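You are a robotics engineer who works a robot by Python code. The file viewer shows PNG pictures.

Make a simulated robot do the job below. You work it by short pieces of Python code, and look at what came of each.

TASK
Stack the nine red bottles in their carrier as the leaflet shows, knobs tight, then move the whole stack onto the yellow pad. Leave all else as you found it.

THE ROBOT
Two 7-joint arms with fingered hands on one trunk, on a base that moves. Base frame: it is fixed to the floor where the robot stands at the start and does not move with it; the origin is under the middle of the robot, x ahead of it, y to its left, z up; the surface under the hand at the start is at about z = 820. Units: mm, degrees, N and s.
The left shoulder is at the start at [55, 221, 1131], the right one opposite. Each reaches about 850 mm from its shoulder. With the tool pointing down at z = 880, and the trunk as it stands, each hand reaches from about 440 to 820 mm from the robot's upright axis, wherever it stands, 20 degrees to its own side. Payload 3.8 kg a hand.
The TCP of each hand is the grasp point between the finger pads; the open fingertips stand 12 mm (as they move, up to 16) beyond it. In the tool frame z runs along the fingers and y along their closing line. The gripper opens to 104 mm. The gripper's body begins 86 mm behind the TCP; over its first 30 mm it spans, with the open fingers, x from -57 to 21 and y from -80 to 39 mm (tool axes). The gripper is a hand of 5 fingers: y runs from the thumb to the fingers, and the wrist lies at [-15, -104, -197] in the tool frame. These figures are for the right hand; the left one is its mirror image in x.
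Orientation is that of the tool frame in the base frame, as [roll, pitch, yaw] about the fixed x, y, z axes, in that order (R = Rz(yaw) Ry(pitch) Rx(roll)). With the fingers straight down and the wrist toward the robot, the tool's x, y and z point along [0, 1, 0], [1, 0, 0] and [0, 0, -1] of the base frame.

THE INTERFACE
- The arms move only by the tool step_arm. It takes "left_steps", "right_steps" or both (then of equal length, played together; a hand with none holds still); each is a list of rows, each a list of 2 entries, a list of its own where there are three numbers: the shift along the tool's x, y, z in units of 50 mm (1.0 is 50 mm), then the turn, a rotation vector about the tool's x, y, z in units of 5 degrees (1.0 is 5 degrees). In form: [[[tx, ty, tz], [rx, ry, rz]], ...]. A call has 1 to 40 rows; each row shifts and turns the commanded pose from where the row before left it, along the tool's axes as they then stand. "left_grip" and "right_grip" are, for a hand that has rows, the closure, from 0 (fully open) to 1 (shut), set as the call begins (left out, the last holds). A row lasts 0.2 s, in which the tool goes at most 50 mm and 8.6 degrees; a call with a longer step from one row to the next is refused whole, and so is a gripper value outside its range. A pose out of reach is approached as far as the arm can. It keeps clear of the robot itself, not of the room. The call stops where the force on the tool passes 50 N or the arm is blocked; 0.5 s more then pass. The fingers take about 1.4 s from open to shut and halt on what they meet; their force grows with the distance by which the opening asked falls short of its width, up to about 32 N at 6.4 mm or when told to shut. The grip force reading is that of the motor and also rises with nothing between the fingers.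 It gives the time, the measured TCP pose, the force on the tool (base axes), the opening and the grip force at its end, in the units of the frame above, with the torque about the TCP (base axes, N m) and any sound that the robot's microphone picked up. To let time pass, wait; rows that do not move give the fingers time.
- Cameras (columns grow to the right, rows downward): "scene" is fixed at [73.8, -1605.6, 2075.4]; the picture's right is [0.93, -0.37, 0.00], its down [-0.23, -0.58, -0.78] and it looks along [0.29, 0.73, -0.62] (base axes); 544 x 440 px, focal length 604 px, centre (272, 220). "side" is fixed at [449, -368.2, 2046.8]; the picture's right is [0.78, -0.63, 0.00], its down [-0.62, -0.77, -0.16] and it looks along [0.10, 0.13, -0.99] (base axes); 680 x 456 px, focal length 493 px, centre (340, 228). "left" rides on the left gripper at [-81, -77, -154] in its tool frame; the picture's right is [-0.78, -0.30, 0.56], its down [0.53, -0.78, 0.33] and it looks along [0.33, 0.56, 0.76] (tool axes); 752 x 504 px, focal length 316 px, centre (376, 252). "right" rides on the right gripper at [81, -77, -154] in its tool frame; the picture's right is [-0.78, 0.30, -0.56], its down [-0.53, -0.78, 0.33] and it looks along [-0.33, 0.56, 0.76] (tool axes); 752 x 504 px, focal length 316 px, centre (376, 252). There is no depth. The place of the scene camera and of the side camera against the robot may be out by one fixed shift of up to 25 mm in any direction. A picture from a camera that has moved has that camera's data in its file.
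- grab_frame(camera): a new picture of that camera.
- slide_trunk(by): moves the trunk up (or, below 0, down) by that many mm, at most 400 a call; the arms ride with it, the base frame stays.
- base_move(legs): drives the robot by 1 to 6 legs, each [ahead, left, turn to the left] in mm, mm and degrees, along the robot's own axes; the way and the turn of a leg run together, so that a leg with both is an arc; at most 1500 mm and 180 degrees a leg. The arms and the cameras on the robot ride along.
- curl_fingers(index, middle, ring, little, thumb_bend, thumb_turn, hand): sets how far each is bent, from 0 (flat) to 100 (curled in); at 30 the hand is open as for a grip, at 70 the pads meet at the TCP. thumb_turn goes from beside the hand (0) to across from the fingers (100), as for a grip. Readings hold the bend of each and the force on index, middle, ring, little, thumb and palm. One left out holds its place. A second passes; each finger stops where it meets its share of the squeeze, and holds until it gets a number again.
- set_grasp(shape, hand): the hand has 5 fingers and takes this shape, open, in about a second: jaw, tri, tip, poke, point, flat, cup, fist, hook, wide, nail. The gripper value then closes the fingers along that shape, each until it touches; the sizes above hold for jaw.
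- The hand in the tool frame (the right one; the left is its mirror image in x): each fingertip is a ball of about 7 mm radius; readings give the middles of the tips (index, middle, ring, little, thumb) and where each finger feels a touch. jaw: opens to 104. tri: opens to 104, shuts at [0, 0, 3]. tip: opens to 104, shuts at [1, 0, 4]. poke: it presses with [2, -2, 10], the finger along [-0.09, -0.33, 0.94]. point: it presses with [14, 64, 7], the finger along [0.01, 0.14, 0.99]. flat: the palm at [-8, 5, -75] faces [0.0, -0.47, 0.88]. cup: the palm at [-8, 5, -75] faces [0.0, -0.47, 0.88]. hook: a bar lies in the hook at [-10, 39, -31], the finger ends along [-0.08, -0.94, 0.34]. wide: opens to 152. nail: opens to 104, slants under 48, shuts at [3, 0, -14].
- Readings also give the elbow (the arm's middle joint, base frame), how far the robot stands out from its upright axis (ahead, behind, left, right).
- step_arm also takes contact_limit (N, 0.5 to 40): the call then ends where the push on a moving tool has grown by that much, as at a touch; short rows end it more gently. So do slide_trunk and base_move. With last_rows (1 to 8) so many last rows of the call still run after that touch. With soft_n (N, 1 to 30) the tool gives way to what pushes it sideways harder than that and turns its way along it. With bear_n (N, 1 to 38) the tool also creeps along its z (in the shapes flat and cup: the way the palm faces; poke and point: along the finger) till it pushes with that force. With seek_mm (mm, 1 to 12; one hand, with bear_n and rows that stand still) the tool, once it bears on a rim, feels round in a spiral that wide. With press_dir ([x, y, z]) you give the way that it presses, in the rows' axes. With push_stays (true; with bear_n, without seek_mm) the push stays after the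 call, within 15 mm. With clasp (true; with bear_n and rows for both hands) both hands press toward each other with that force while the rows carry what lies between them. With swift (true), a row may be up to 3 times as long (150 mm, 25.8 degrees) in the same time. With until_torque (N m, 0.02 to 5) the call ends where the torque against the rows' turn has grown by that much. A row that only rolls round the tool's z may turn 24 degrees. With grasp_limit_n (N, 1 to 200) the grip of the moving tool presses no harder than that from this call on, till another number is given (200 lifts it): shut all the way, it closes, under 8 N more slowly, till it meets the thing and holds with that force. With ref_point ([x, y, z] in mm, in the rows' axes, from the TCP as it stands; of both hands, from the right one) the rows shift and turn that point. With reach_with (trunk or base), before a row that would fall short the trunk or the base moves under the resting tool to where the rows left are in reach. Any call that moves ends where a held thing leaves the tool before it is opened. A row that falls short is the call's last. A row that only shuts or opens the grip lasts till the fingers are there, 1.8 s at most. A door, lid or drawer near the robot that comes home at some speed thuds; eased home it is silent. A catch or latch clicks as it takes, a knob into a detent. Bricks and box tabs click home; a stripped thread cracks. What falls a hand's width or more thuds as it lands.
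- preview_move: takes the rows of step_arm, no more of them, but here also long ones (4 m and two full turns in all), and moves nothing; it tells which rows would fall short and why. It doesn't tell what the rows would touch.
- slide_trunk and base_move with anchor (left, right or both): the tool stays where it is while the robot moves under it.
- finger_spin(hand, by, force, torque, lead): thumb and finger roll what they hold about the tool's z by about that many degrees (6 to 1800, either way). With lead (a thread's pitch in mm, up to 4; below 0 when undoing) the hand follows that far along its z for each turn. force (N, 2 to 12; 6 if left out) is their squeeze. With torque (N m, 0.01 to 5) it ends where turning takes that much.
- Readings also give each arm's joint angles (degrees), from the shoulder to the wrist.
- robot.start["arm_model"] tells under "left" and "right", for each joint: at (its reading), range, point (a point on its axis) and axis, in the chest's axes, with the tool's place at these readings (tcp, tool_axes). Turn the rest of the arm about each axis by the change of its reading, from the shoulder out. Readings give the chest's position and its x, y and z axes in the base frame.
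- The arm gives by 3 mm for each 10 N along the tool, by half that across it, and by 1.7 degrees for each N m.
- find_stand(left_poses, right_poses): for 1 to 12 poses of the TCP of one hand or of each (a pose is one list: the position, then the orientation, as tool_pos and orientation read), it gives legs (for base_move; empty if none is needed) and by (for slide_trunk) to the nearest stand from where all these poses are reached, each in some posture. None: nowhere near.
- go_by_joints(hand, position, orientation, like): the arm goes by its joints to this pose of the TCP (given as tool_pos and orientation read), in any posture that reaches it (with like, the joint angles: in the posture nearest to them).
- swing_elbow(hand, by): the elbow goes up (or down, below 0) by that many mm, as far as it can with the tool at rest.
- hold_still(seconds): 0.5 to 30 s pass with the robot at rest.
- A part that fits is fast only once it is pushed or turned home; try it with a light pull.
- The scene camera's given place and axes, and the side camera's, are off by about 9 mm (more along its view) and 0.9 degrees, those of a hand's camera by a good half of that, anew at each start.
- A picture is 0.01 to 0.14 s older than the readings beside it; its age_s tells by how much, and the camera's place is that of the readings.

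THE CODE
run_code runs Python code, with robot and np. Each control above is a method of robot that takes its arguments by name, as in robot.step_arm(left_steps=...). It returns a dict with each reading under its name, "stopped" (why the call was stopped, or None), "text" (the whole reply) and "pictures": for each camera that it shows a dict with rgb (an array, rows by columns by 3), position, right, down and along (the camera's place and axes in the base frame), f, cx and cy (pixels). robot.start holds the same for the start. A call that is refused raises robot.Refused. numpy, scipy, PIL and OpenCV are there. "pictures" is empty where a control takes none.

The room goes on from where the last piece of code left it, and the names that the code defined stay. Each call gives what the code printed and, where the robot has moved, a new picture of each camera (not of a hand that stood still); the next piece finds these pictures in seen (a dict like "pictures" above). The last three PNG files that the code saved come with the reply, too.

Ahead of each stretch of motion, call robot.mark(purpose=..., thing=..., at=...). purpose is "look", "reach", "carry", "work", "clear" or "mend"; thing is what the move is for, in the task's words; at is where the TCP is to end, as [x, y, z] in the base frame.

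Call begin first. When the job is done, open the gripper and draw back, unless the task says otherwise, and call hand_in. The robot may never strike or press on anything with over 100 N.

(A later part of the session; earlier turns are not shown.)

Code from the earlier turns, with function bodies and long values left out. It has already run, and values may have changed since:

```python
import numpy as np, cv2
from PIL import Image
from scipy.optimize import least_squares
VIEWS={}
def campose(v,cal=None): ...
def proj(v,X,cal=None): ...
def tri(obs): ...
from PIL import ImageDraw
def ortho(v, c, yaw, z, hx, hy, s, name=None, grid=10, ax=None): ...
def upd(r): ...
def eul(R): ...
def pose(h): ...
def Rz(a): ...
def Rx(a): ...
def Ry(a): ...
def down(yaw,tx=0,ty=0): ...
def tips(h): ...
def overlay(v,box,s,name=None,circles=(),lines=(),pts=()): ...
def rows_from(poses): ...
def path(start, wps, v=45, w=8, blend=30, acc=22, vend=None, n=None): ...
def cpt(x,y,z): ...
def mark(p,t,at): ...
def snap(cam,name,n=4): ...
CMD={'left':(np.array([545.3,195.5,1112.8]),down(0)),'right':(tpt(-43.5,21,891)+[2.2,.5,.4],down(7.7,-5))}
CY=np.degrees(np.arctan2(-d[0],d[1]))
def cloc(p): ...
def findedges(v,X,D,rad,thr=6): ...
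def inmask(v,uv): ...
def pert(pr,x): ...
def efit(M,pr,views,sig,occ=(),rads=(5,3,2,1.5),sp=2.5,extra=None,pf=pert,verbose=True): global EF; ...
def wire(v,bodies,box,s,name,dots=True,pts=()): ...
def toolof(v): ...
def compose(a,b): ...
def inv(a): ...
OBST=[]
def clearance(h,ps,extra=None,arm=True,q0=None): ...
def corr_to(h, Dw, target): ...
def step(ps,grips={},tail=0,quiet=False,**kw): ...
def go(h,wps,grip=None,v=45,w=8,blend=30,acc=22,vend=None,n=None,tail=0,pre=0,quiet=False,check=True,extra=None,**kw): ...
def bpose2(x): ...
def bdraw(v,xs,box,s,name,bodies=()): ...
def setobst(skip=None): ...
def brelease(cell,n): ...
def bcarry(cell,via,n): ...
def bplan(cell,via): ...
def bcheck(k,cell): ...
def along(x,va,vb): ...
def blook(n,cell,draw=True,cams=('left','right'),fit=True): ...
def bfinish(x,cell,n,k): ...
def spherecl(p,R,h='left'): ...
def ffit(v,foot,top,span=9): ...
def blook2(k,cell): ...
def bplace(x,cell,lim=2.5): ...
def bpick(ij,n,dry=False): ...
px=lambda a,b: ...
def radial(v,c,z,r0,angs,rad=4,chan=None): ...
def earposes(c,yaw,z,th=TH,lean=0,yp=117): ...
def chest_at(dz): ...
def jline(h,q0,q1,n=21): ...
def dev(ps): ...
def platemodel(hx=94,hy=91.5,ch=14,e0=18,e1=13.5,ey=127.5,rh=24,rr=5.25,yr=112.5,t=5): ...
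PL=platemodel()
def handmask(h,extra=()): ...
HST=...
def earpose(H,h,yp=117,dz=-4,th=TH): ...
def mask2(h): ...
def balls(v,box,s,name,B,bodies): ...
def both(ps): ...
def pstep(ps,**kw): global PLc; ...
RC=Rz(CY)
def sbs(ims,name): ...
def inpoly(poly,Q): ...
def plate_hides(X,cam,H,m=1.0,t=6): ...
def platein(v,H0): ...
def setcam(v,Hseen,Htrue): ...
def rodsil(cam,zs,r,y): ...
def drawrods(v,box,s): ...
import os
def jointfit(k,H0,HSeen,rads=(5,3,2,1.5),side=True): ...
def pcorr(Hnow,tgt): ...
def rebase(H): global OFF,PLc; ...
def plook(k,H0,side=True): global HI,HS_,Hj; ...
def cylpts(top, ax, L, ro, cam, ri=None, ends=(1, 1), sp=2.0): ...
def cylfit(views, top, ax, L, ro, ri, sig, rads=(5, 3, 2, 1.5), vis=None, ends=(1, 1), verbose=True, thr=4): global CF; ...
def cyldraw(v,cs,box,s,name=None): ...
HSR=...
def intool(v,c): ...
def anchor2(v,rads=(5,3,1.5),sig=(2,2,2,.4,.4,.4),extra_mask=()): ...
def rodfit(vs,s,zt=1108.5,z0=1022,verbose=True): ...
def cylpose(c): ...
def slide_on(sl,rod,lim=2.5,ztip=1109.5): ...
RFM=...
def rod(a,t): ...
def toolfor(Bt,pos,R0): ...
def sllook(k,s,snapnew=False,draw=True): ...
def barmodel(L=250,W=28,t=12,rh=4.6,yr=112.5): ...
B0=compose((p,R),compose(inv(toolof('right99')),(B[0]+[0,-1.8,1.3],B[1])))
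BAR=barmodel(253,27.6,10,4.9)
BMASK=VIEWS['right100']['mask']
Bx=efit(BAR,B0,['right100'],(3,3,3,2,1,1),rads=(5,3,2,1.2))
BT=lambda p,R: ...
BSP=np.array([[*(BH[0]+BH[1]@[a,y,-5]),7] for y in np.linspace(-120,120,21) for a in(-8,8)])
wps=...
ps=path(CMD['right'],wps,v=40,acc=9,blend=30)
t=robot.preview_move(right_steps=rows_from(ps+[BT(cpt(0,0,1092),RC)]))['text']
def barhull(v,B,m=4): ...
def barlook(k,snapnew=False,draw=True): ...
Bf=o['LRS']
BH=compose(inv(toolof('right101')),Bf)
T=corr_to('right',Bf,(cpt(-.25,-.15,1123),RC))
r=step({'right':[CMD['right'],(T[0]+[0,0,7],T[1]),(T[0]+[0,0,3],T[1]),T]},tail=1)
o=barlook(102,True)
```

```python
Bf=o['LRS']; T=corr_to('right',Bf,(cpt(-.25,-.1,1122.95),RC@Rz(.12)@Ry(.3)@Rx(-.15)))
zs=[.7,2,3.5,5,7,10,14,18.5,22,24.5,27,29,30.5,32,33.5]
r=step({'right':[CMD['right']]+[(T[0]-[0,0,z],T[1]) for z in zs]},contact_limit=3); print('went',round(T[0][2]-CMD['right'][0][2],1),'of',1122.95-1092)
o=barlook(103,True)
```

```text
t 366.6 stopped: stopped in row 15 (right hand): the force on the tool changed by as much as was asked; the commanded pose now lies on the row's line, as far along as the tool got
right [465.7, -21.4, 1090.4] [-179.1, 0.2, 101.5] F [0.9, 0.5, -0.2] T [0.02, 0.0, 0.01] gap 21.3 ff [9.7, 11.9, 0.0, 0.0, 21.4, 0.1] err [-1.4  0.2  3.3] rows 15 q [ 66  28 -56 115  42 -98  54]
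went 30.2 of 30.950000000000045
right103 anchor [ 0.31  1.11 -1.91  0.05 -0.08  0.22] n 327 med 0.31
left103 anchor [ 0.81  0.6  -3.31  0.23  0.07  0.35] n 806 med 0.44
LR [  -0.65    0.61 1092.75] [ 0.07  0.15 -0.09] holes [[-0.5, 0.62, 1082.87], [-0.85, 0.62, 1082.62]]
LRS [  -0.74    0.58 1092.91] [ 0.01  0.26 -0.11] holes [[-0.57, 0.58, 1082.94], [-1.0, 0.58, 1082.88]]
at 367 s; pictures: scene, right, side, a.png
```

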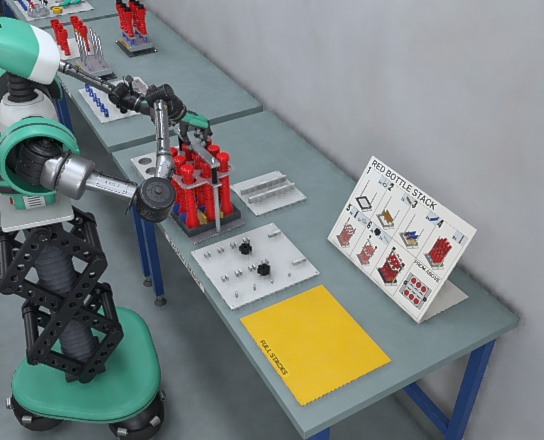

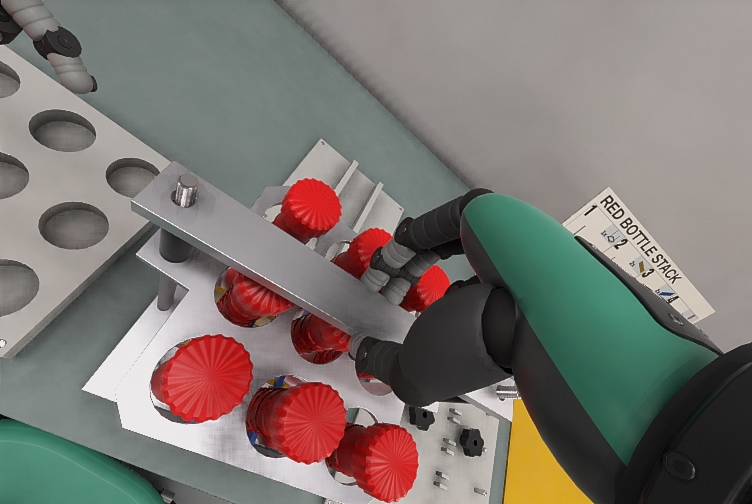

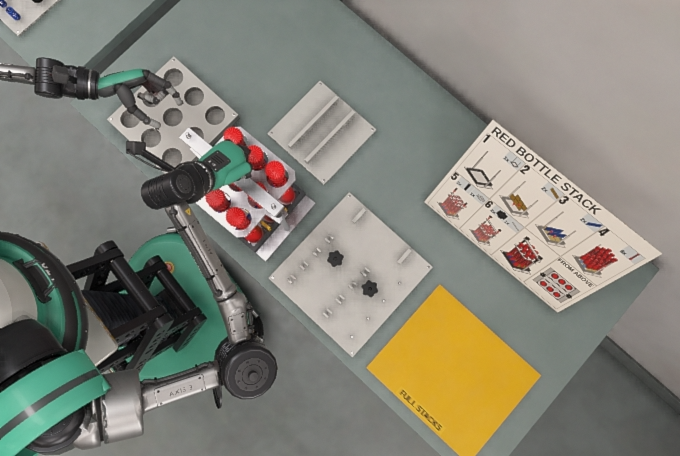

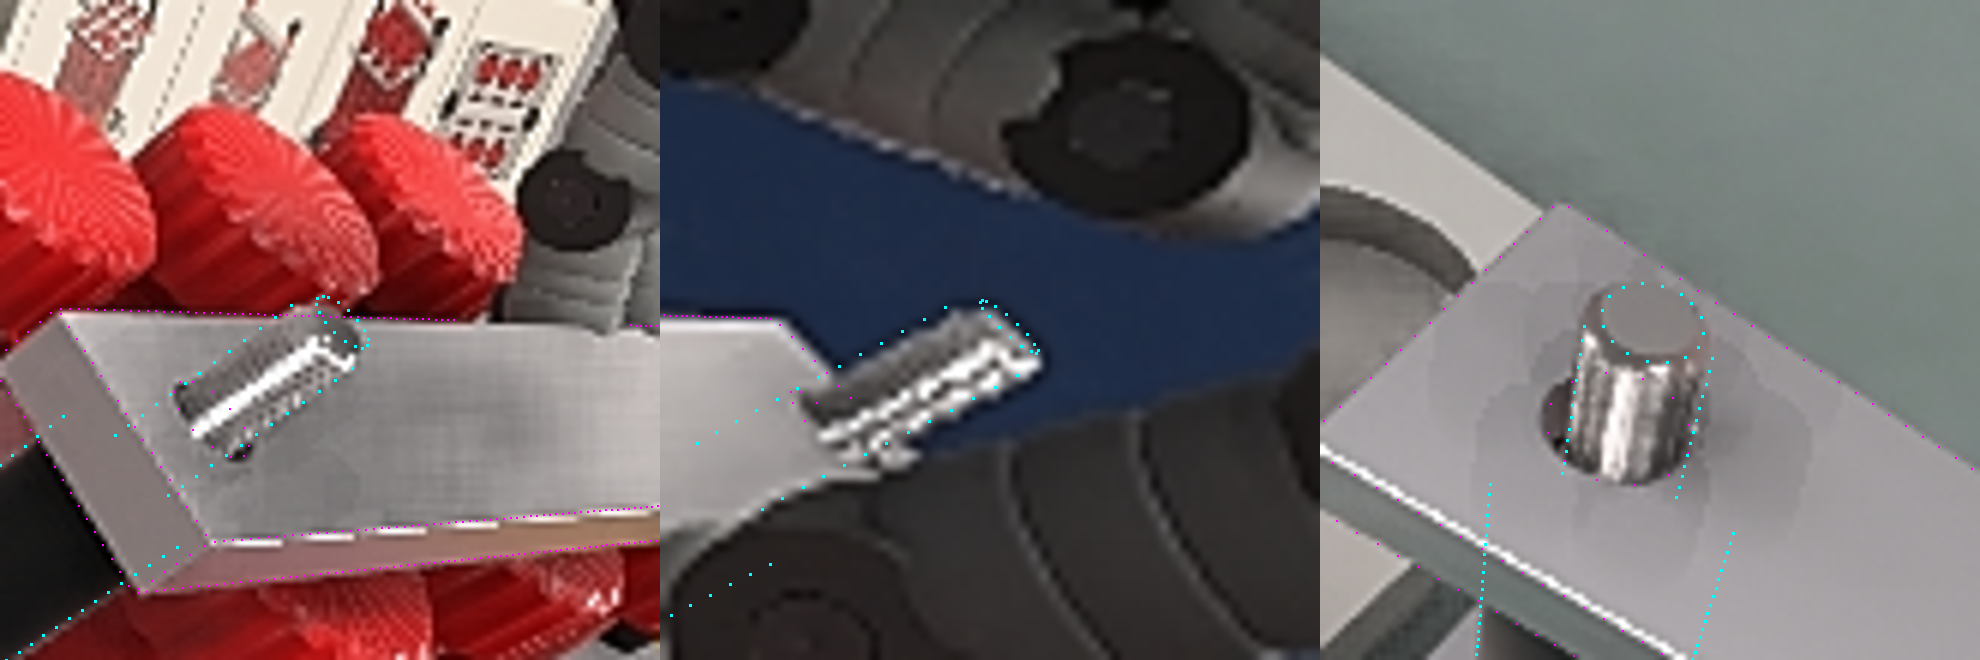

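```python
for v in('right99','right100','right91'): VIEWS[v].pop('corr',None)
k1=tri([('right99',261.5,426.5),('right91',150.2,155.8),('right92',153.3,125.3),('right100',243,420.5)]); print(k1)
k2=tri([('right99',453.5,466.7),('right91',302,239.7),('right92',320.5,224),('right100',411.7,458.5)]); print(k2)
sbs([ortho('right100',k1,0,k1[2],30,30,12,None,grid=5),ortho('right91',k2,0,k2[2],30,30,12,None,grid=5)],'a.png')
sbs([overlay('right80',(170,40,255,125),9),overlay('right92',(105,90,200,180),9)],'b.png')
```

```text
[ 529.16 -267.36  856.18]
[ 546.95 -375.07  856.27]
at 367 s; pictures: a.png, b.png
```

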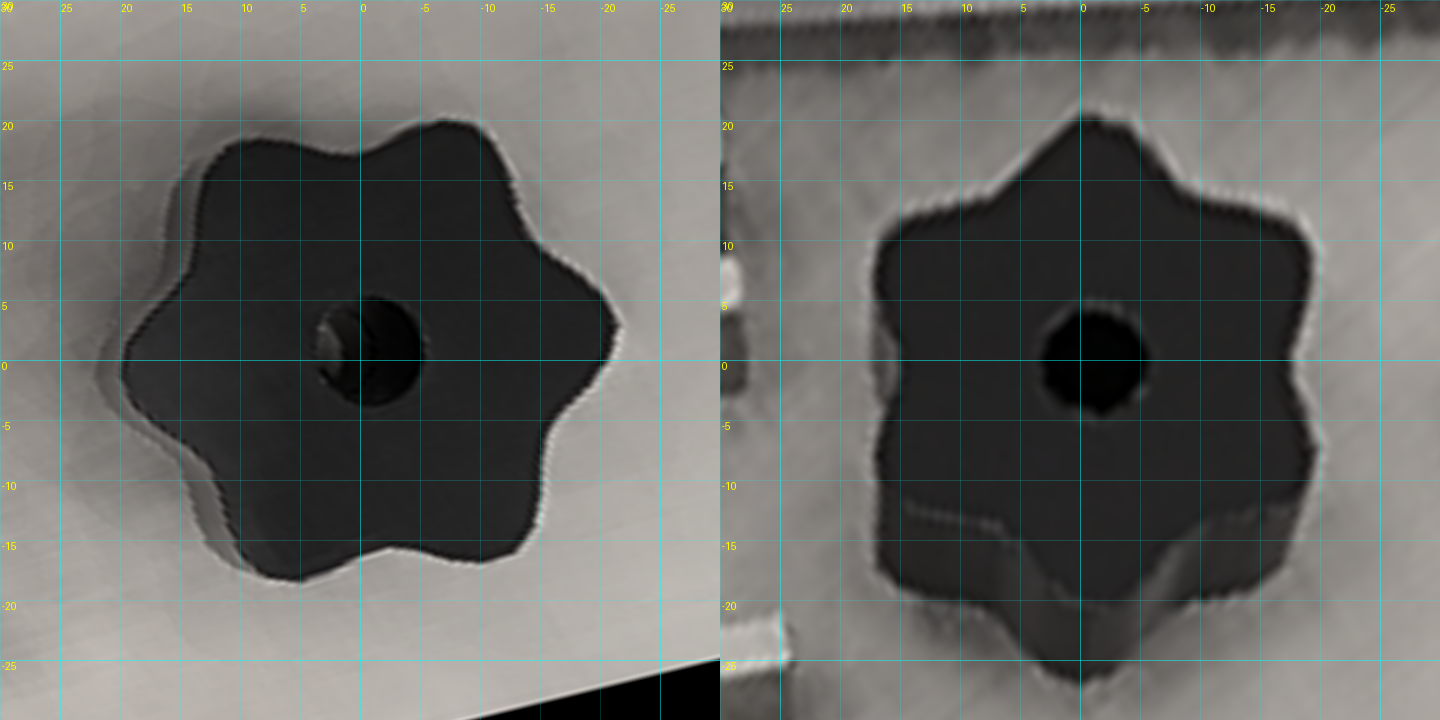

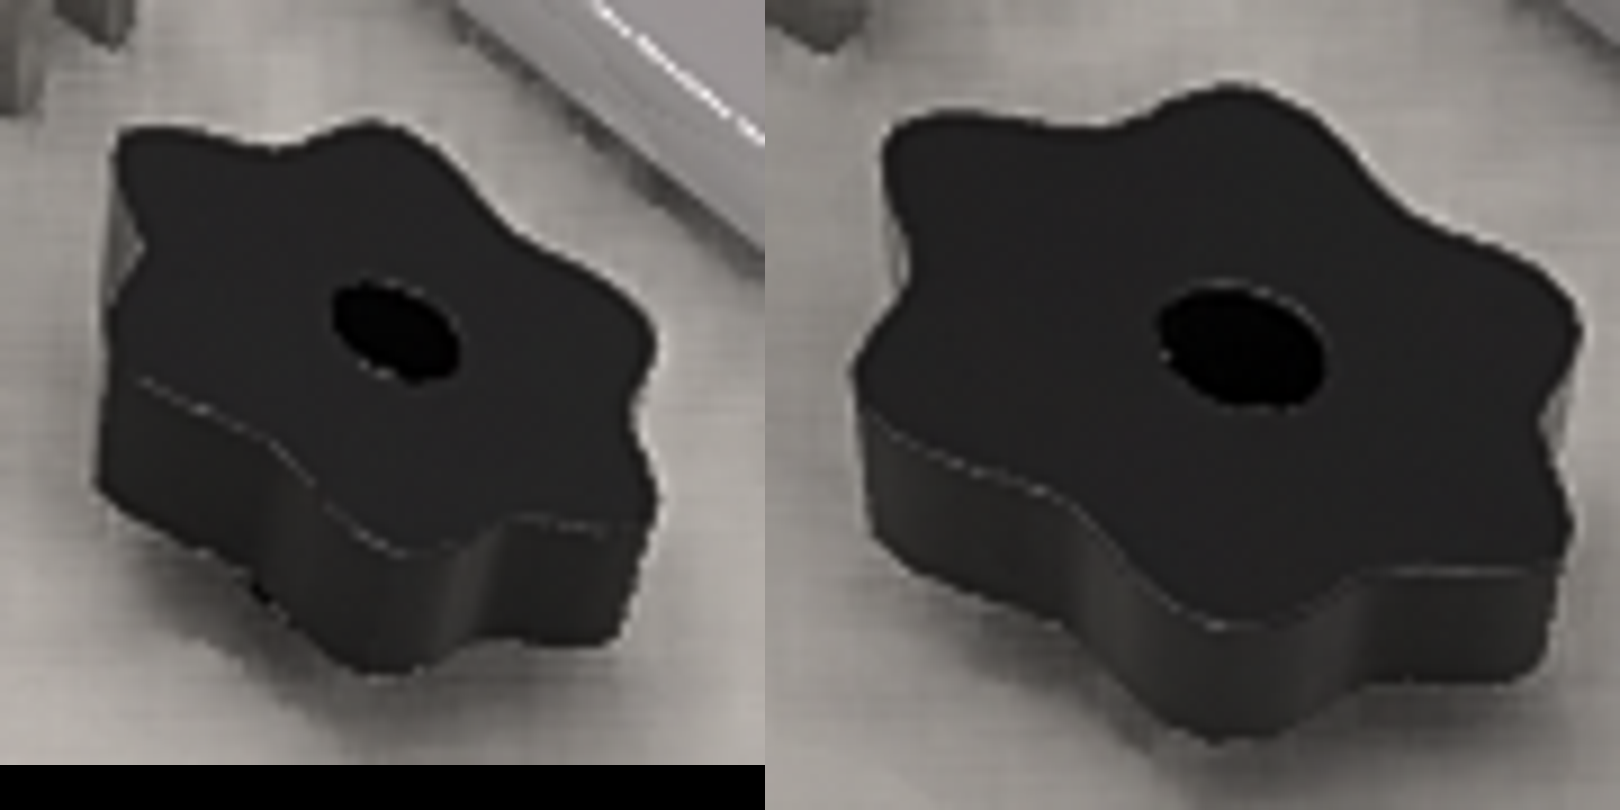

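```python
import inspect
for c,nm in(('scene','c104'),('side','s104'),('left','l104'),('right','r104')):
    snap(c,nm,4)
Image.fromarray(VIEWS['c104']['rgb']).resize((1088,880),Image.BICUBIC).save('a.png')
Image.fromarray(VIEWS['s104']['rgb']).resize((1360,912),Image.BICUBIC).save('b.png')
sbs([Image.fromarray(VIEWS['l104']['rgb']),Image.fromarray(VIEWS['r104']['rgb'])],'c.png')
```

```text
at 367 s; pictures: a.png, b.png, c.png
```

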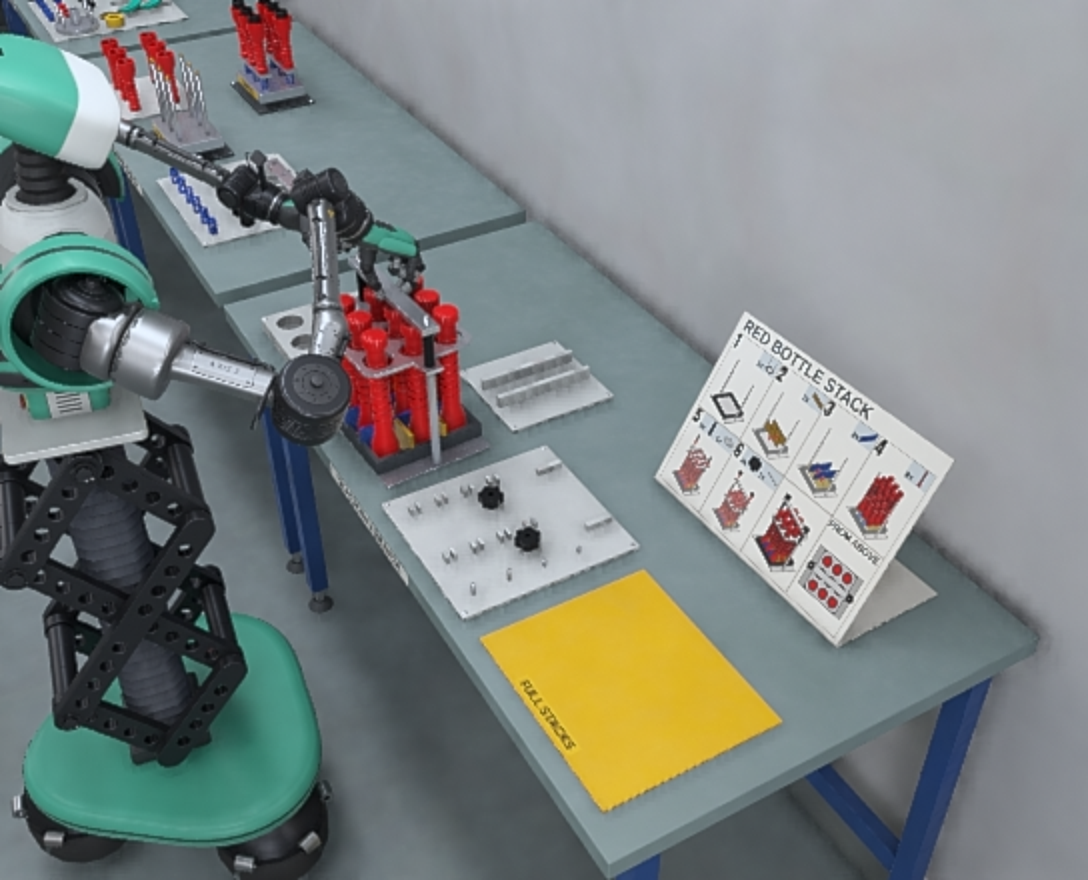

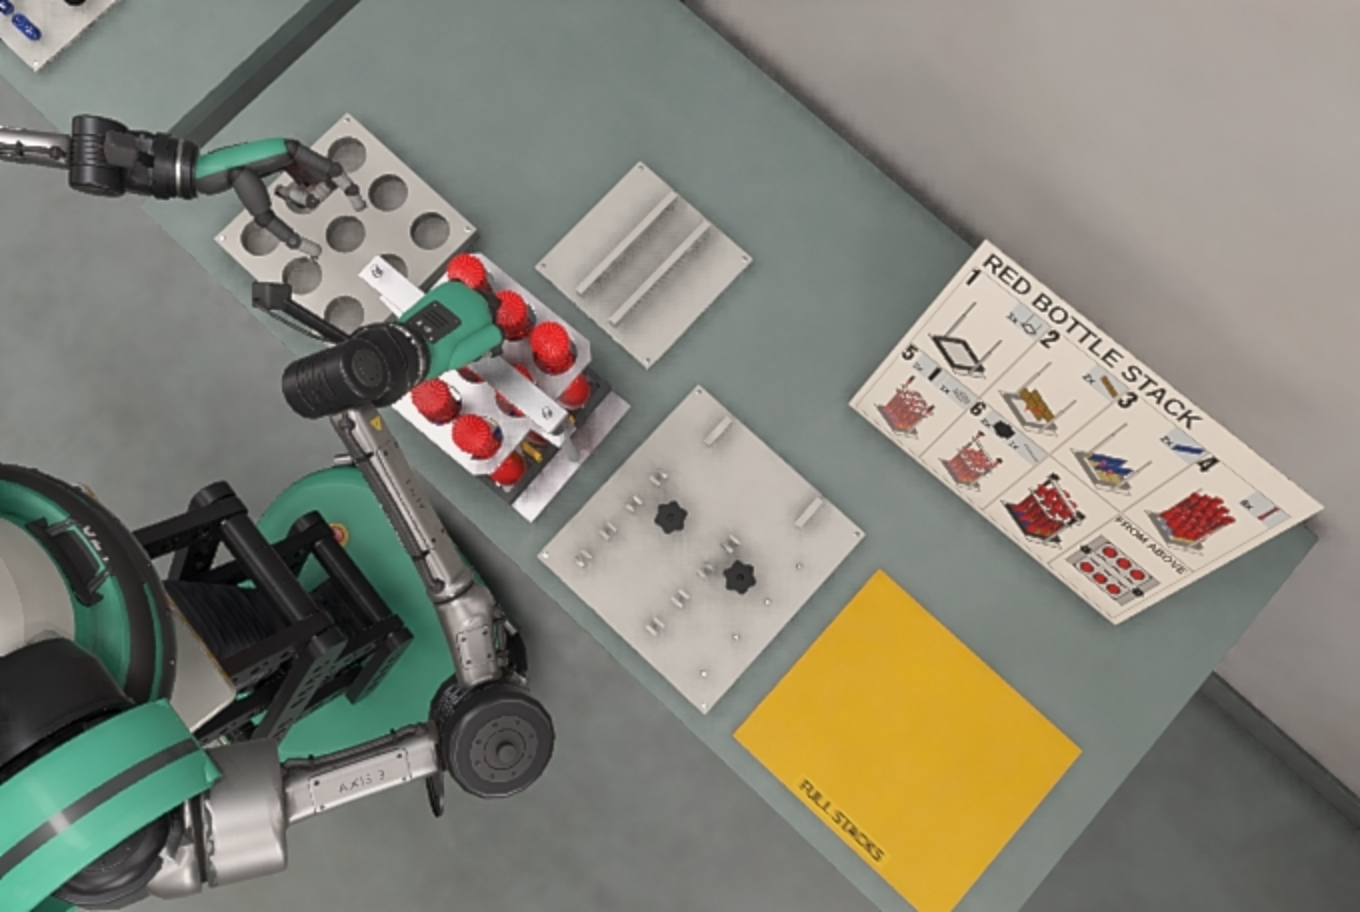

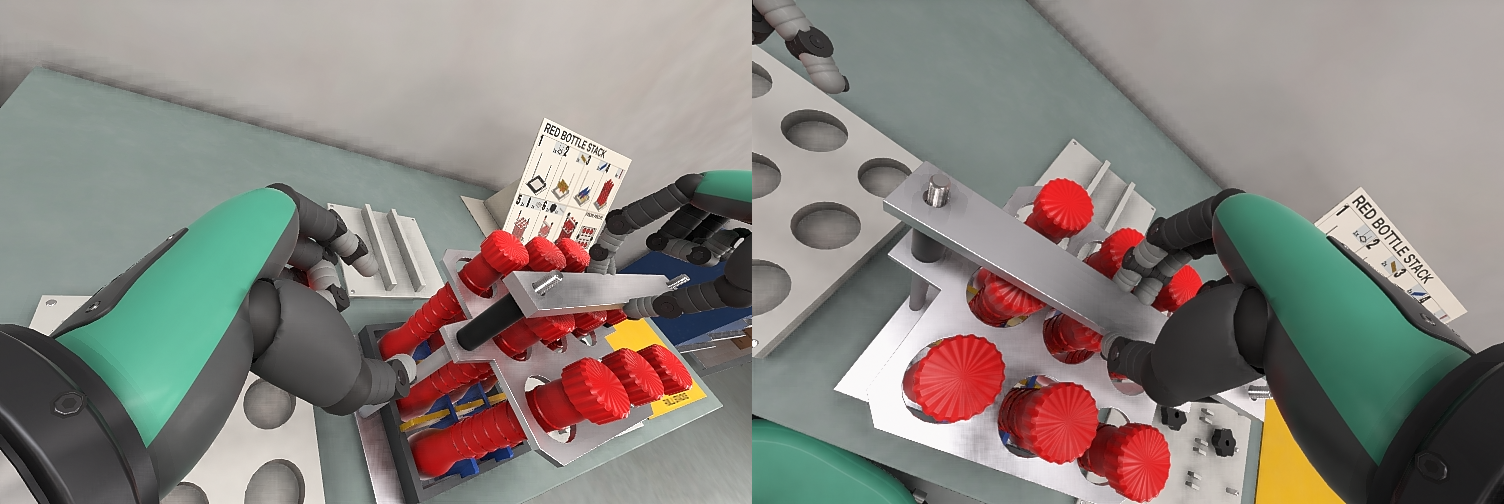

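```python
OBST+= [('bar',cpt(0,-113,1088),cpt(0,113,1088),14),('plR',cpt(-75,-105,1015),cpt(75,-105,1015),12),('plRe',cpt(0,-113,1015),cpt(0,-112,1015),20),('plL',cpt(-75,105,1015),cpt(75,105,1015),12)]
print([ (np.round(a,0).tolist()) for a,b in PL['E'][:24]])
ortho('s104',(538,-320),0,845,110,130,5,'a.png')
HS=HSR
h='right'
R1=down(65)
hov1=np.array([k1[0],k1[1],925.])
wps=[(CMD[h][0]+[0,0,52],CMD[h][1]),(np.array([515,-235,1150.]),down(50)),(np.array([k1[0],k1[1],1040.]),R1),(hov1,R1)]
ps=path(CMD[h],wps,45,8,40,22)
print(len(ps),clearance(h,ps[2:]))
r=robot.preview_move(right_steps=rows_from(ps)); print(r['text'])
```

```text
[[94.0, 78.0, 0.0], [80.0, 92.0, 0.0], [18.0, 92.0, 0.0], [14.0, 128.0, 0.0], [-14.0, 128.0, 0.0], [-18.0, 92.0, 0.0], [-80.0, 92.0, 0.0], [-94.0, 78.0, 0.0], [-94.0, -78.0, 0.0], [-80.0, -92.0, 0.0], [-18.0, -92.0, 0.0], [-14.0, -128.0, 0.0], [14.0, -128.0, 0.0], [18.0, -92.0, 0.0], [80.0, -92.0, 0.0], [94.0, -78.0, 0.0], [-36.0, -58.0, 0.0], [-37.0, -52.0, 0.0], [-39.0, -46.0, 0.0], [-43.0, -41.0, 0.0], [-48.0, -37.0, 0.0], [-54.0, -35.0, 0.0], [-60.0, -34.0, 0.0], [-66.0, -35.0, 0.0]]
14 {'rodR': (22, 2, 6), 'sl-1': (51, 2, 6), 'bar': (29, 0, 6)}
every row is in reach
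right fingertips at the last pose, as now bent (base frame): [[528.0, -248.0, 922.0], [543.0, -255.0, 923.0], [549.0, -282.0, 991.0], [559.0, -288.0, 997.0], [520.0, -285.0, 923.0]]
at 367 s; pictures: scene, side, a.png
```

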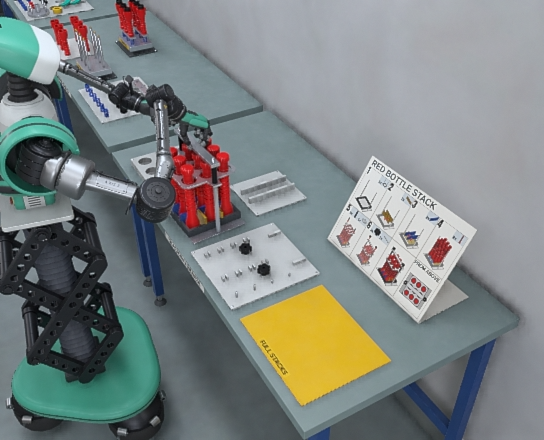

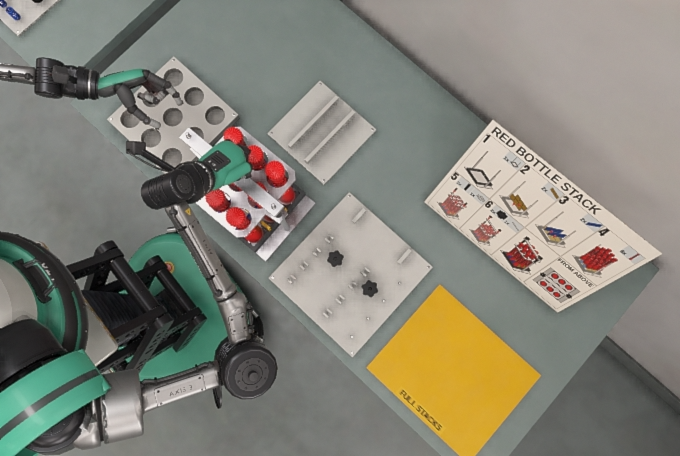

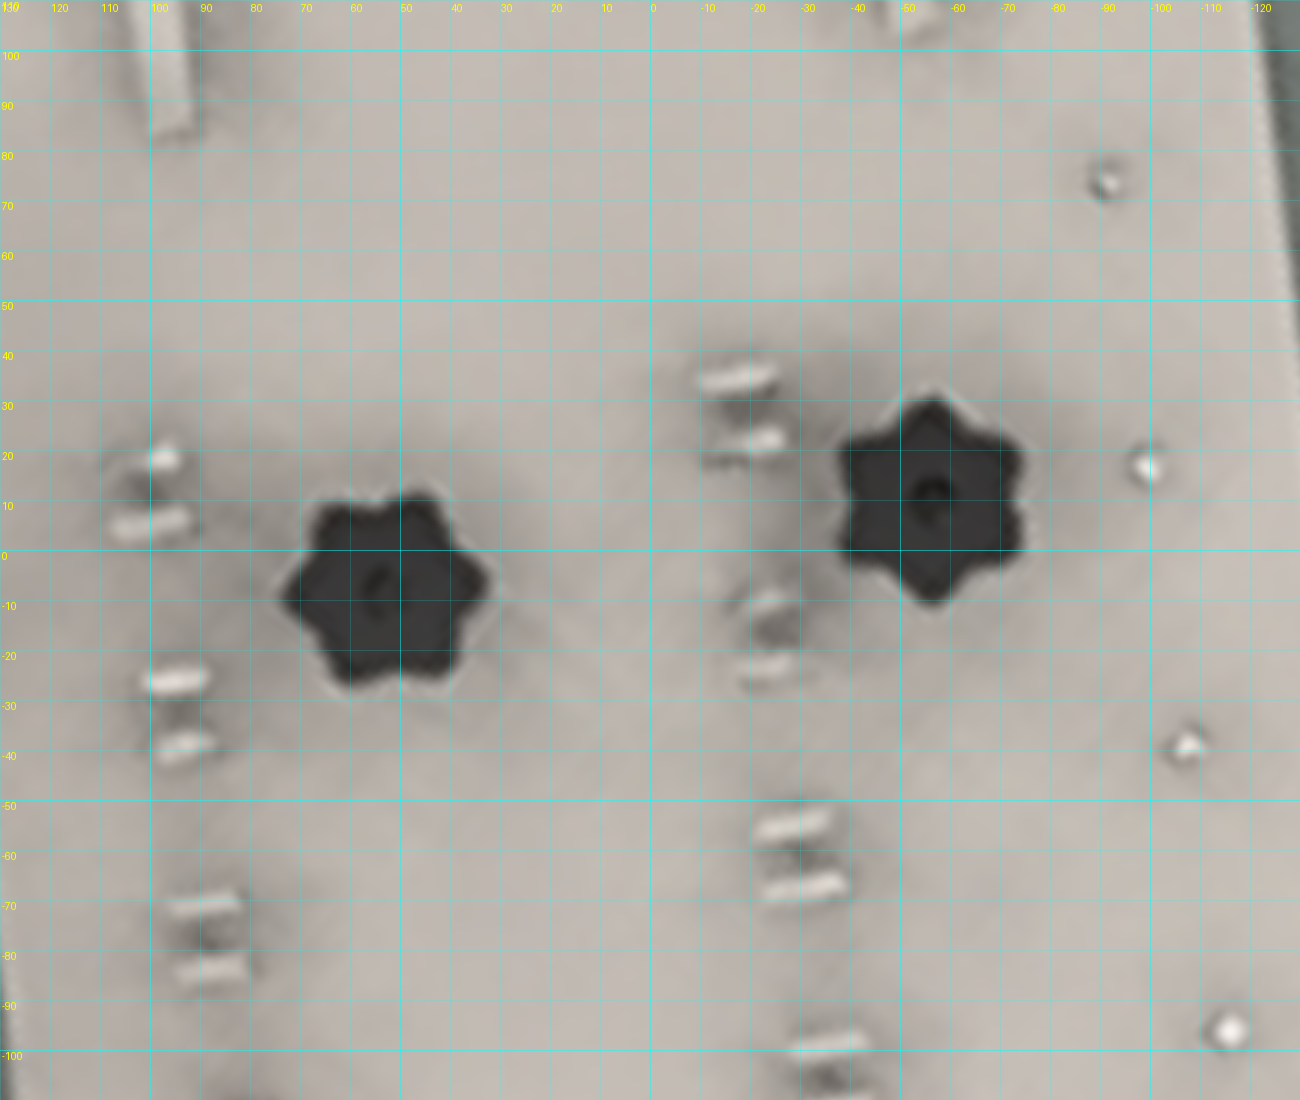

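```python
h='right'
mark('clear','handle bar',CMD[h][0]+[0,0,55])
r=step({h:[CMD[h]]*3},{h:0.57})
print(r['right_fingertips'])
hov1=np.array([k1[0],k1[1],905.])
mark('reach','star knob',hov1)
wps=[(CMD[h][0]+[0,0,58],CMD[h][1]),(np.array([515,-235,1152.]),down(50)),(np.array([k1[0],k1[1],1040.]),R1),(hov1,R1)]
if r['right_finger_gap']>35 and max(r['right_finger forces'])<0.5:
    r=go(h,wps,v=48,blend=40,check=False)
    r=upd(robot.set_grasp(shape='tip',hand='right')); print(r['right_fingertips'],r['right_finger_gap'])
    snap('right','right105',4); snap('side','side105',4); snap('left','left105',4)
```

```text
t 368.5 stopped: None
right [465.3, -21.7, 1090.1] [-179.1, 0.2, 101.5] F [-0.2, 0.1, 0.3] T [-0.03, 0.0, 0.0] gap 45.2 ff [0.0, 0.0, 0.1, 0.1, 0.0, 0.1] err [-1.8 -0.1 -0.3] rows 2 q [ 66  28 -56 115  42 -98  54]
[[8.2, 29.5, 3.7], [-8.7, 30.3, 4.2], [-24.9, -7.7, -56.4], [-36.7, -7.9, -61.7], [0.9, -30.6, 3.3]]
t 371.9 stopped: None
right [527.9, -270.8, 907.3] [-179.6, 0.1, 154.8] F [1.1, -0.1, 0.2] T [-0.02, 0.04, 0.0] gap 45.2 ff [0.0, 0.0, 0.0, 0.0, 0.1, 0.0] err [-1.3 -3.4  2.3] rows 14 q [ 41  47 -35  78  86 -71 -56]
[[1.9, 57.2, 2.3], [-9.5, -2.9, -44.4], [-25.1, -6.7, -55.2], [-36.7, -7.9, -61.7], [-1.0, -58.7, 1.8]] 98.7
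at 373 s; pictures: scene, right, side
```

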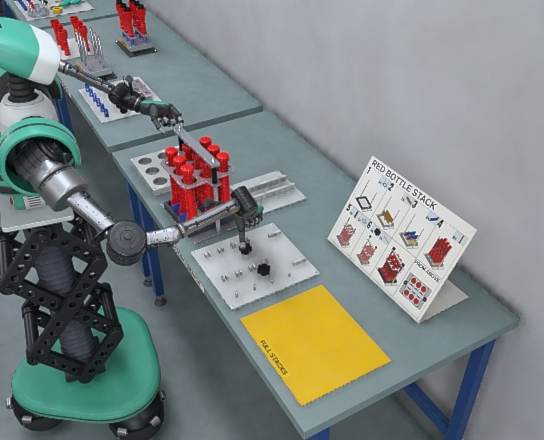

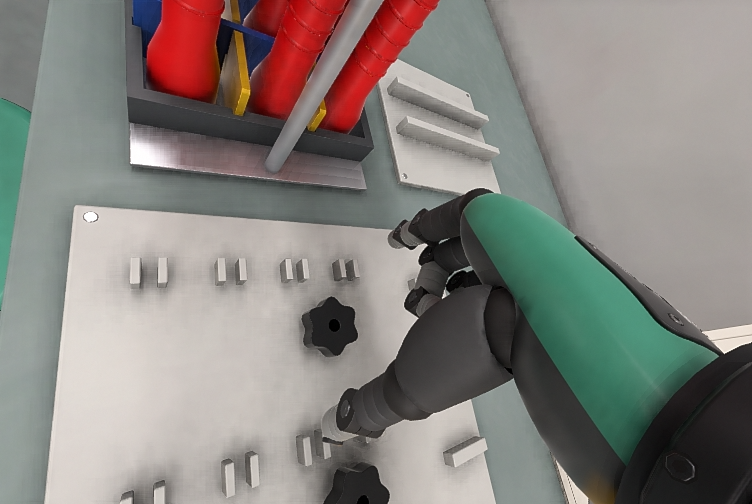

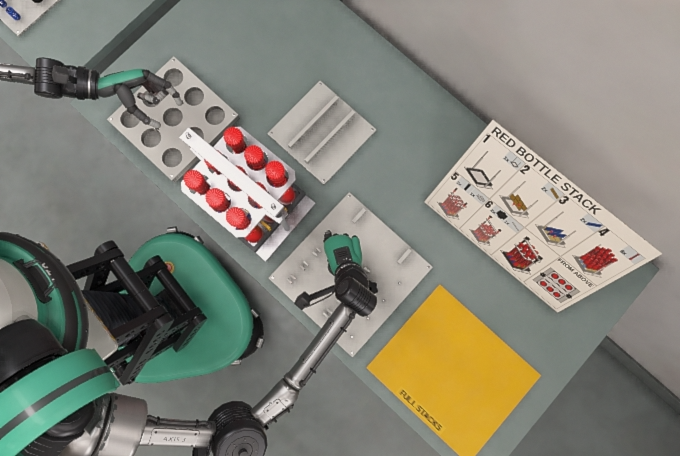

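```python
print(pose('right')[0],eul(pose('right')[1]))
v='right105'
im=overlay(v,(285,280,375,370),11)
a=np.array(im).astype(float); a=255*np.clip(a/160,0,1)**0.6
im=Image.fromarray(a.astype(np.uint8))
im2=ortho(v,k1[:2],0,856,35,35,14,grid=5)
sbs([im,im2],'a.png')
```

```text
[ 528.1 -270.9  907.7] [-179.6    0.1  154.8]
at 373 s; pictures: a.png
```

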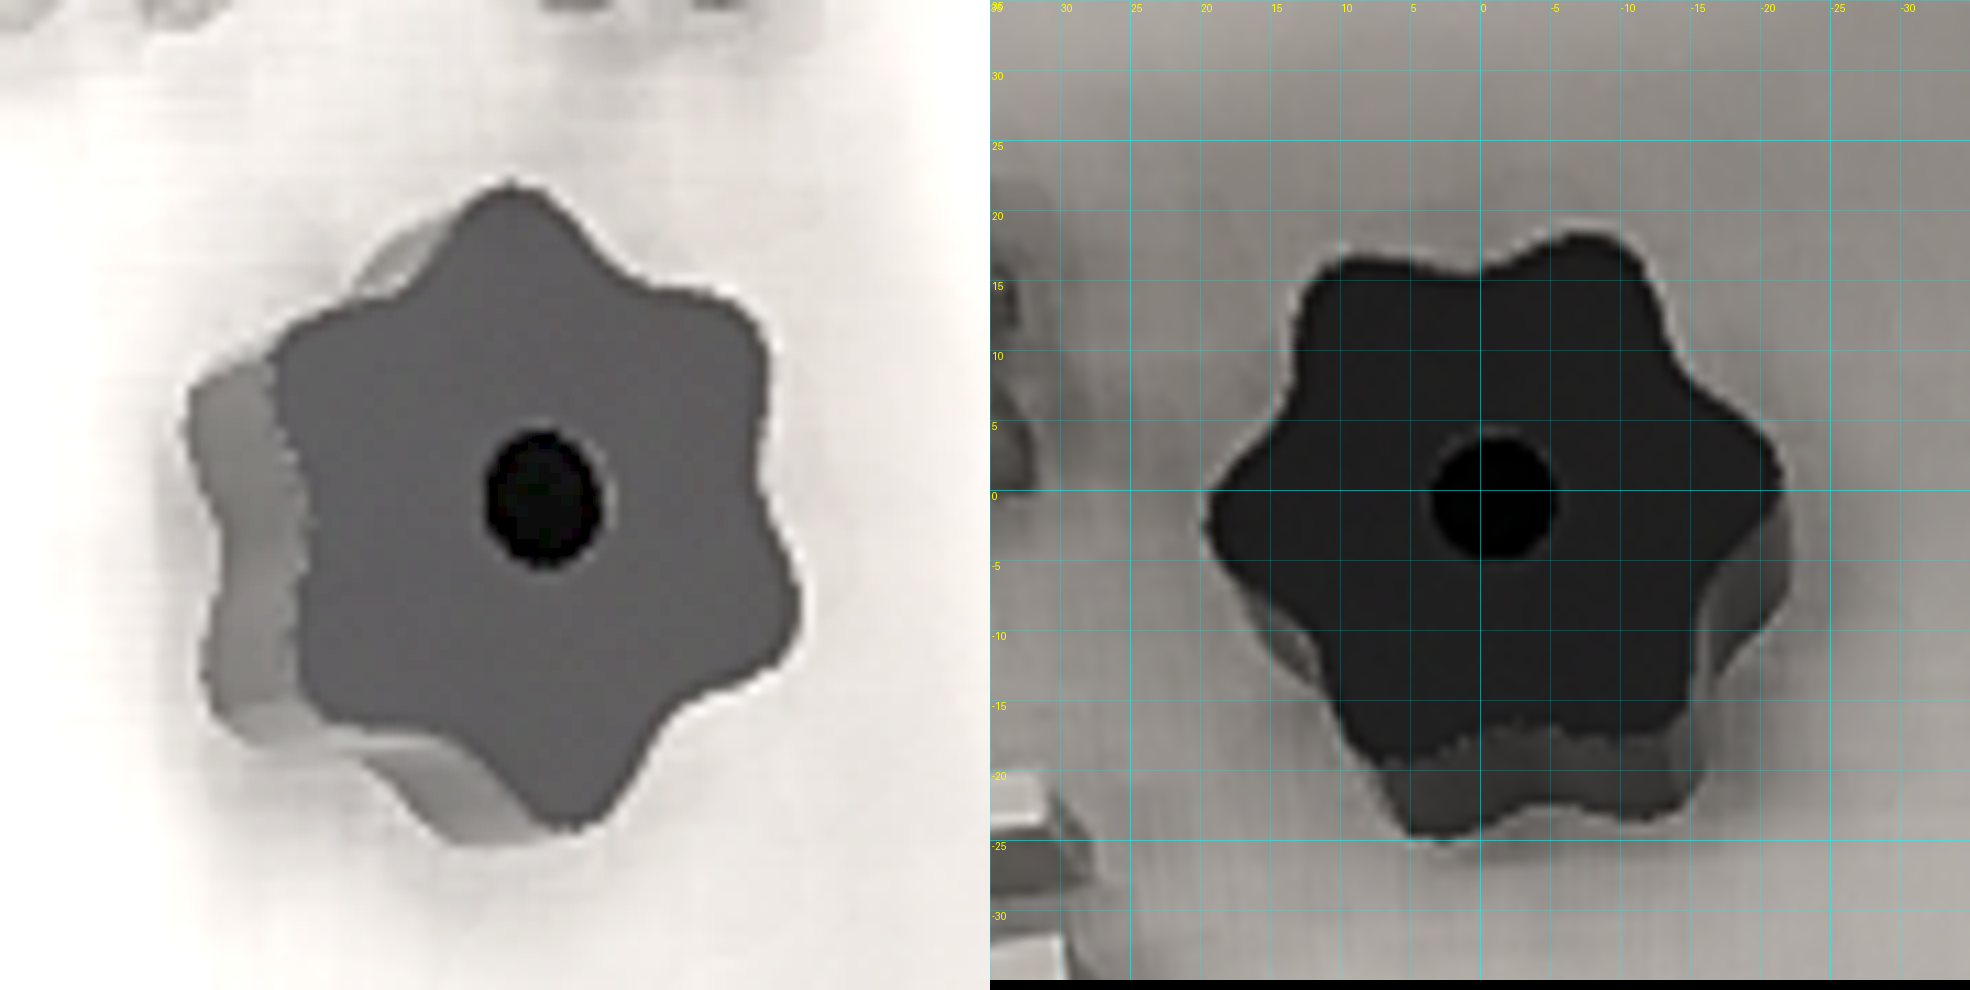

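```python
def knobpts(r0=18.4,a=2.0,th=12,rh=4.4,n=96):
    t=(np.arange(n)+.5)*2*np.pi/n; r=r0+a*np.cos(6*t); dr=-6*a*np.sin(6*t)
    P=np.stack([r*np.cos(t),r*np.sin(t),0*t],1); D=np.stack([dr*np.cos(t)-r*np.sin(t),dr*np.sin(t)+r*np.cos(t),0*t],1); D/=np.linalg.norm(D,axis=1)[:,None]
    u=(np.arange(20)+.5)*2*np.pi/20; Hh=np.stack([rh*np.cos(u),rh*np.sin(u),0*u],1); Dh=np.stack([-np.sin(u),np.cos(u),0*u],1)
    return np.vstack([P,P-[0,0,th],Hh]),np.vstack([D,D,Dh]),np.array([0]*n+[1]*n+[2]*20)
def knobvis(v,K,P,G,sh):
    c=(campose(v)[0]-K[0])@K[1]; r0,a,th,rh=sh
    ok=np.ones(len(P),bool)
    for u in np.linspace(.004,.2,50):
        Q=P+(c-P)*u; rr=np.hypot(Q[:,0],Q[:,1]); ins=(rr<r0+a*np.cos(6*np.arctan2(Q[:,1],Q[:,0]))-.05)&(Q[:,2]<-.05)&(Q[:,2]>-th+.05); ok&=~ins
    return ok&inmask(v,proj(v,K[0]+P@K[1].T))
KSH=np.array([18.4,2.0,12,4.4])
def knobfit(vs,K,sig,ssig=(.01,)*4,rads=(4,2.5,1.5,1.2),thr=3,verbose=True):
    x=np.zeros(10); sig=np.array(list(sig)+list(ssig),float)
    for rad in rads:
        Kc=pert(K,x[:6]); sh=KSH+x[6:]; P,D,G=knobpts(*sh); data=[]
        for v in vs:
            i=np.where(knobvis(v,Kc,P,G,sh))[0]
            if len(i)==0: continue
            e,n,g=findedges(v,Kc[0]+P[i]@Kc[1].T,D[i]@Kc[1].T,rad,thr); data.append((v,i[g],e[g],n[g]))
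        def res(x):
            Kc=pert(K,x[:6]); P=knobpts(*(KSH+x[6:]))[0]
            return np.concatenate([((proj(v,Kc[0]+P[i]@Kc[1].T)-e)*n).sum(1)/.6 for v,i,e,n in data]+[x/sig])
        nd=sum(len(d[1]) for d in data)
        def loss(z):
            o=np.stack([z,np.ones_like(z),np.zeros_like(z)]); k=(rad/1.5)**2; y=z[:nd]/k
            o[0,:nd]=k*np.log1p(y); o[1,:nd]=1/(1+y); o[2,:nd]=-1/(1+y)**2/k; return o
        s=least_squares(res,x,loss=loss,x_scale=np.minimum(sig,1)); x=s.x
    if verbose: print('knob',x.round(2),'n',nd,'med',np.median(np.abs(s.fun[:nd])*.6).round(2),'sd',np.sqrt(np.diag(np.linalg.pinv(s.jac.T@s.jac)))[:6].round(2))
    return pert(K,x[:6]),KSH+x[6:]
def knobdraw(v,K,w=45,s=10,gam=.6,extra=None,cen=None):
    u=proj(v,K[0] if cen is None else cen).astype(int); H,W=VIEWS[v]['rgb'].shape[:2]; box=(max(0,u[0]-w),max(0,u[1]-w),min(W,u[0]+w),min(H,u[1]+w))
    a=np.array(overlay(v,box,s)).astype(float); im=Image.fromarray((255*np.clip(a/230,0,1)**gam).astype(np.uint8)); d=ImageDraw.Draw(im)
    P,D,G=knobpts(*KSH); ok=knobvis(v,K,P,G,KSH)
    for a,b in proj(v,K[0]+P[ok]@K[1].T): d.rectangle([(a-box[0])*s-1,(b-box[1])*s-1,(a-box[0])*s+1,(b-box[1])*s+1],fill=(255,0,255))
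    if extra is not None:
        for a,b in proj(v,extra): d.rectangle([(a-box[0])*s-1,(b-box[1])*s-1,(a-box[0])*s+1,(b-box[1])*s+1],fill=(0,255,255))
    return im
VIEWS[v]['mask']=[]
K1,sh=knobfit([v],(k1+[-.7,-1,0],Rz(35)),(2,2,.01,.01,.01,5),(1,1,2,1)); print(K1[0],eul(K1[1]),sh)
KSH=sh
snap('scene','scene105',6)
sbs([knobdraw(v,K1),knobdraw('scene105',K1,15,30)],'a.png')
```

```text
knob [-0.09 -0.02  0.   -0.    0.    0.74  0.02  0.07  1.6  -0.05] n 155 med 0.09 sd [0.08 0.06 0.01 0.01 0.01 0.35]
[ 528.36 -268.39  856.18] [ 0.    0.   35.74] [18.42  2.07 13.6   4.35]
at 373 s; pictures: a.png
```

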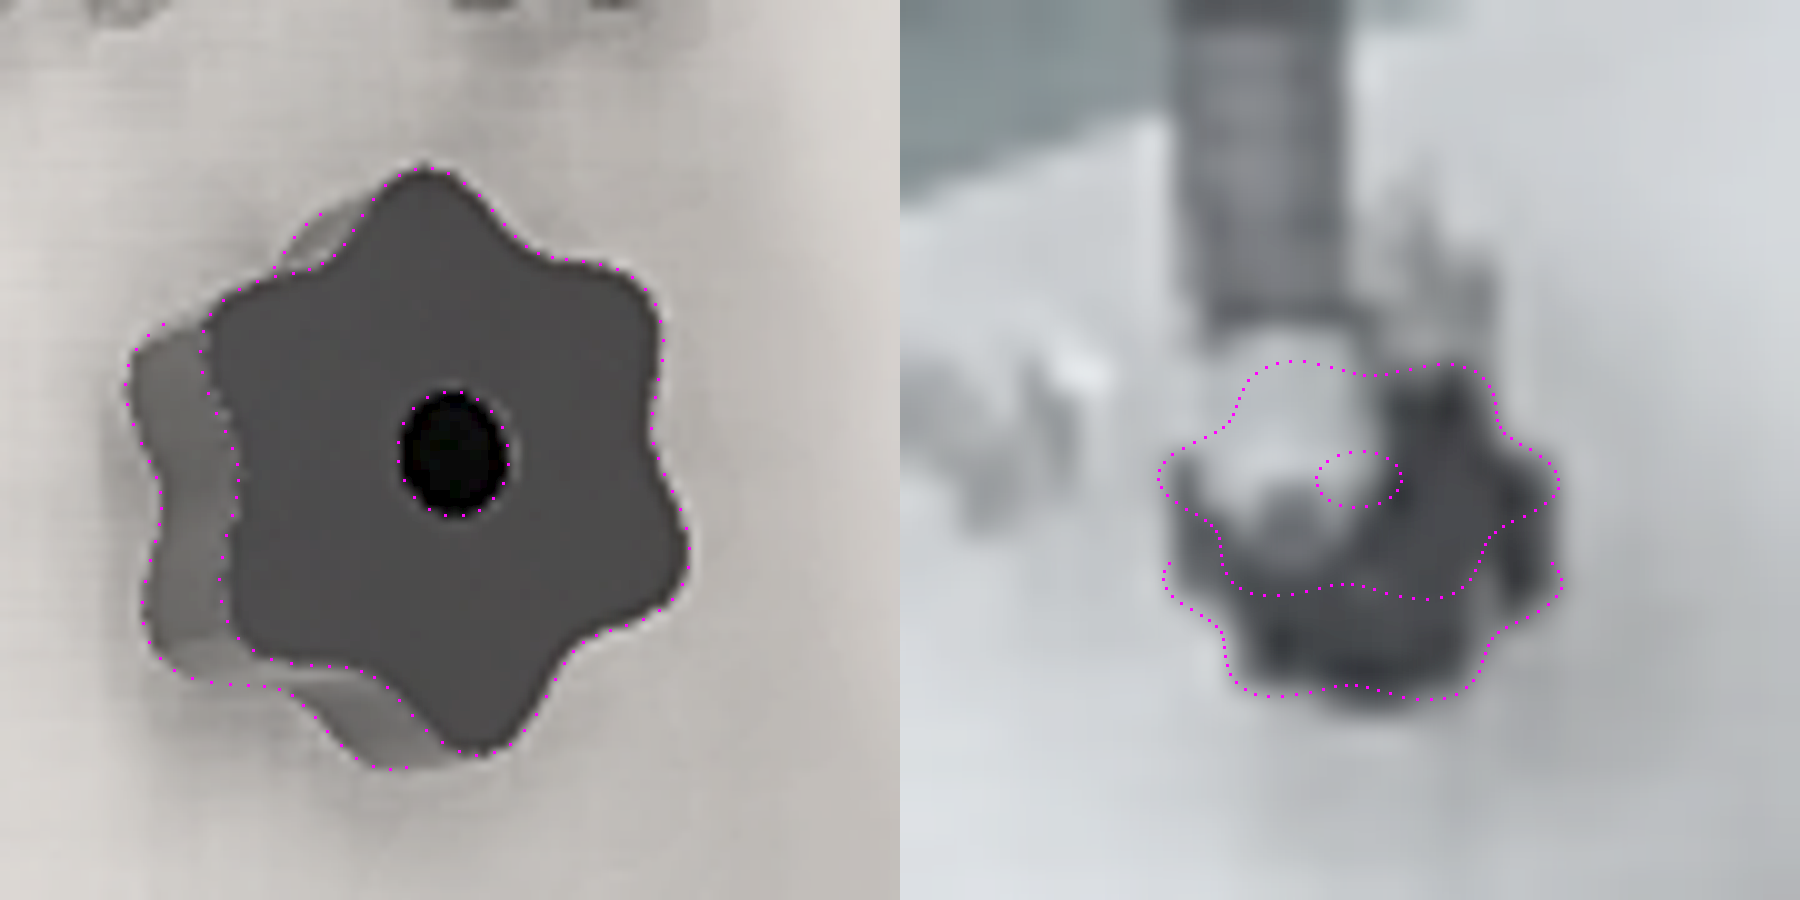

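```python
h='right'; HS=HST
Rk=down(65.7); tgt=(K1[0]+[0,0,-6.8]-Rk@[0.4,0,3.5],Rk)
mark('reach','star knob',tgt[0])
c=corr_to(h,toolof('right105'),tgt); print(tgt[0],c[0])
r=go(h,[c],grip=0.55,v=12,acc=6,check=False,contact_limit=5)
def kn_intool(v,K):
    T=compose(inv(toolof(v)),K); return T
snap('right','right106',4); VIEWS['right106']['mask']=RFM
Ka,_=knobfit(['right106'],K1,(2,2,1,.01,.01,2)); T=kn_intool('right106',Ka); print(T[0].round(2),np.round(eul(T[1]),1),r['right_fingertips'])
knobdraw('right106',Ka,70,7,extra=tips('right')[[0,4]]).save('a.png')
```

```text
[ 528.73 -268.55  852.88] [ 529.59 -266.04  849.22]
t 375.5 stopped: None
right [528.8, -266.0, 851.9] [-180.0, 0.0, 155.7] F [0.9, -0.2, -0.6] T [0.02, 0.02, 0.02] gap 46.0 ff [0.0, 0.0, 0.0, 0.1, 0.1, 0.1] err [-0.8  0.   2.7] rows 7 q [ 38  43 -36  71  85 -67 -62]
knob [ 0.46  0.98 -0.88 -0.    0.   -0.54 -0.    0.    0.   -0.  ] n 84 med 0.1 sd [0.29 0.14 0.43 0.01 0.01 0.42]
[-1.13 -2.44 -4.27] [-180.    -0.2  120.5] [[-0.6, 30.1, 3.7], [-9.1, -2.5, -47.2], [-25.1, -6.7, -55.2], [-36.1, -8.3, -62.6], [0.7, -31.1, 2.7]]
at 376 s; pictures: scene, right, side, a.png
```

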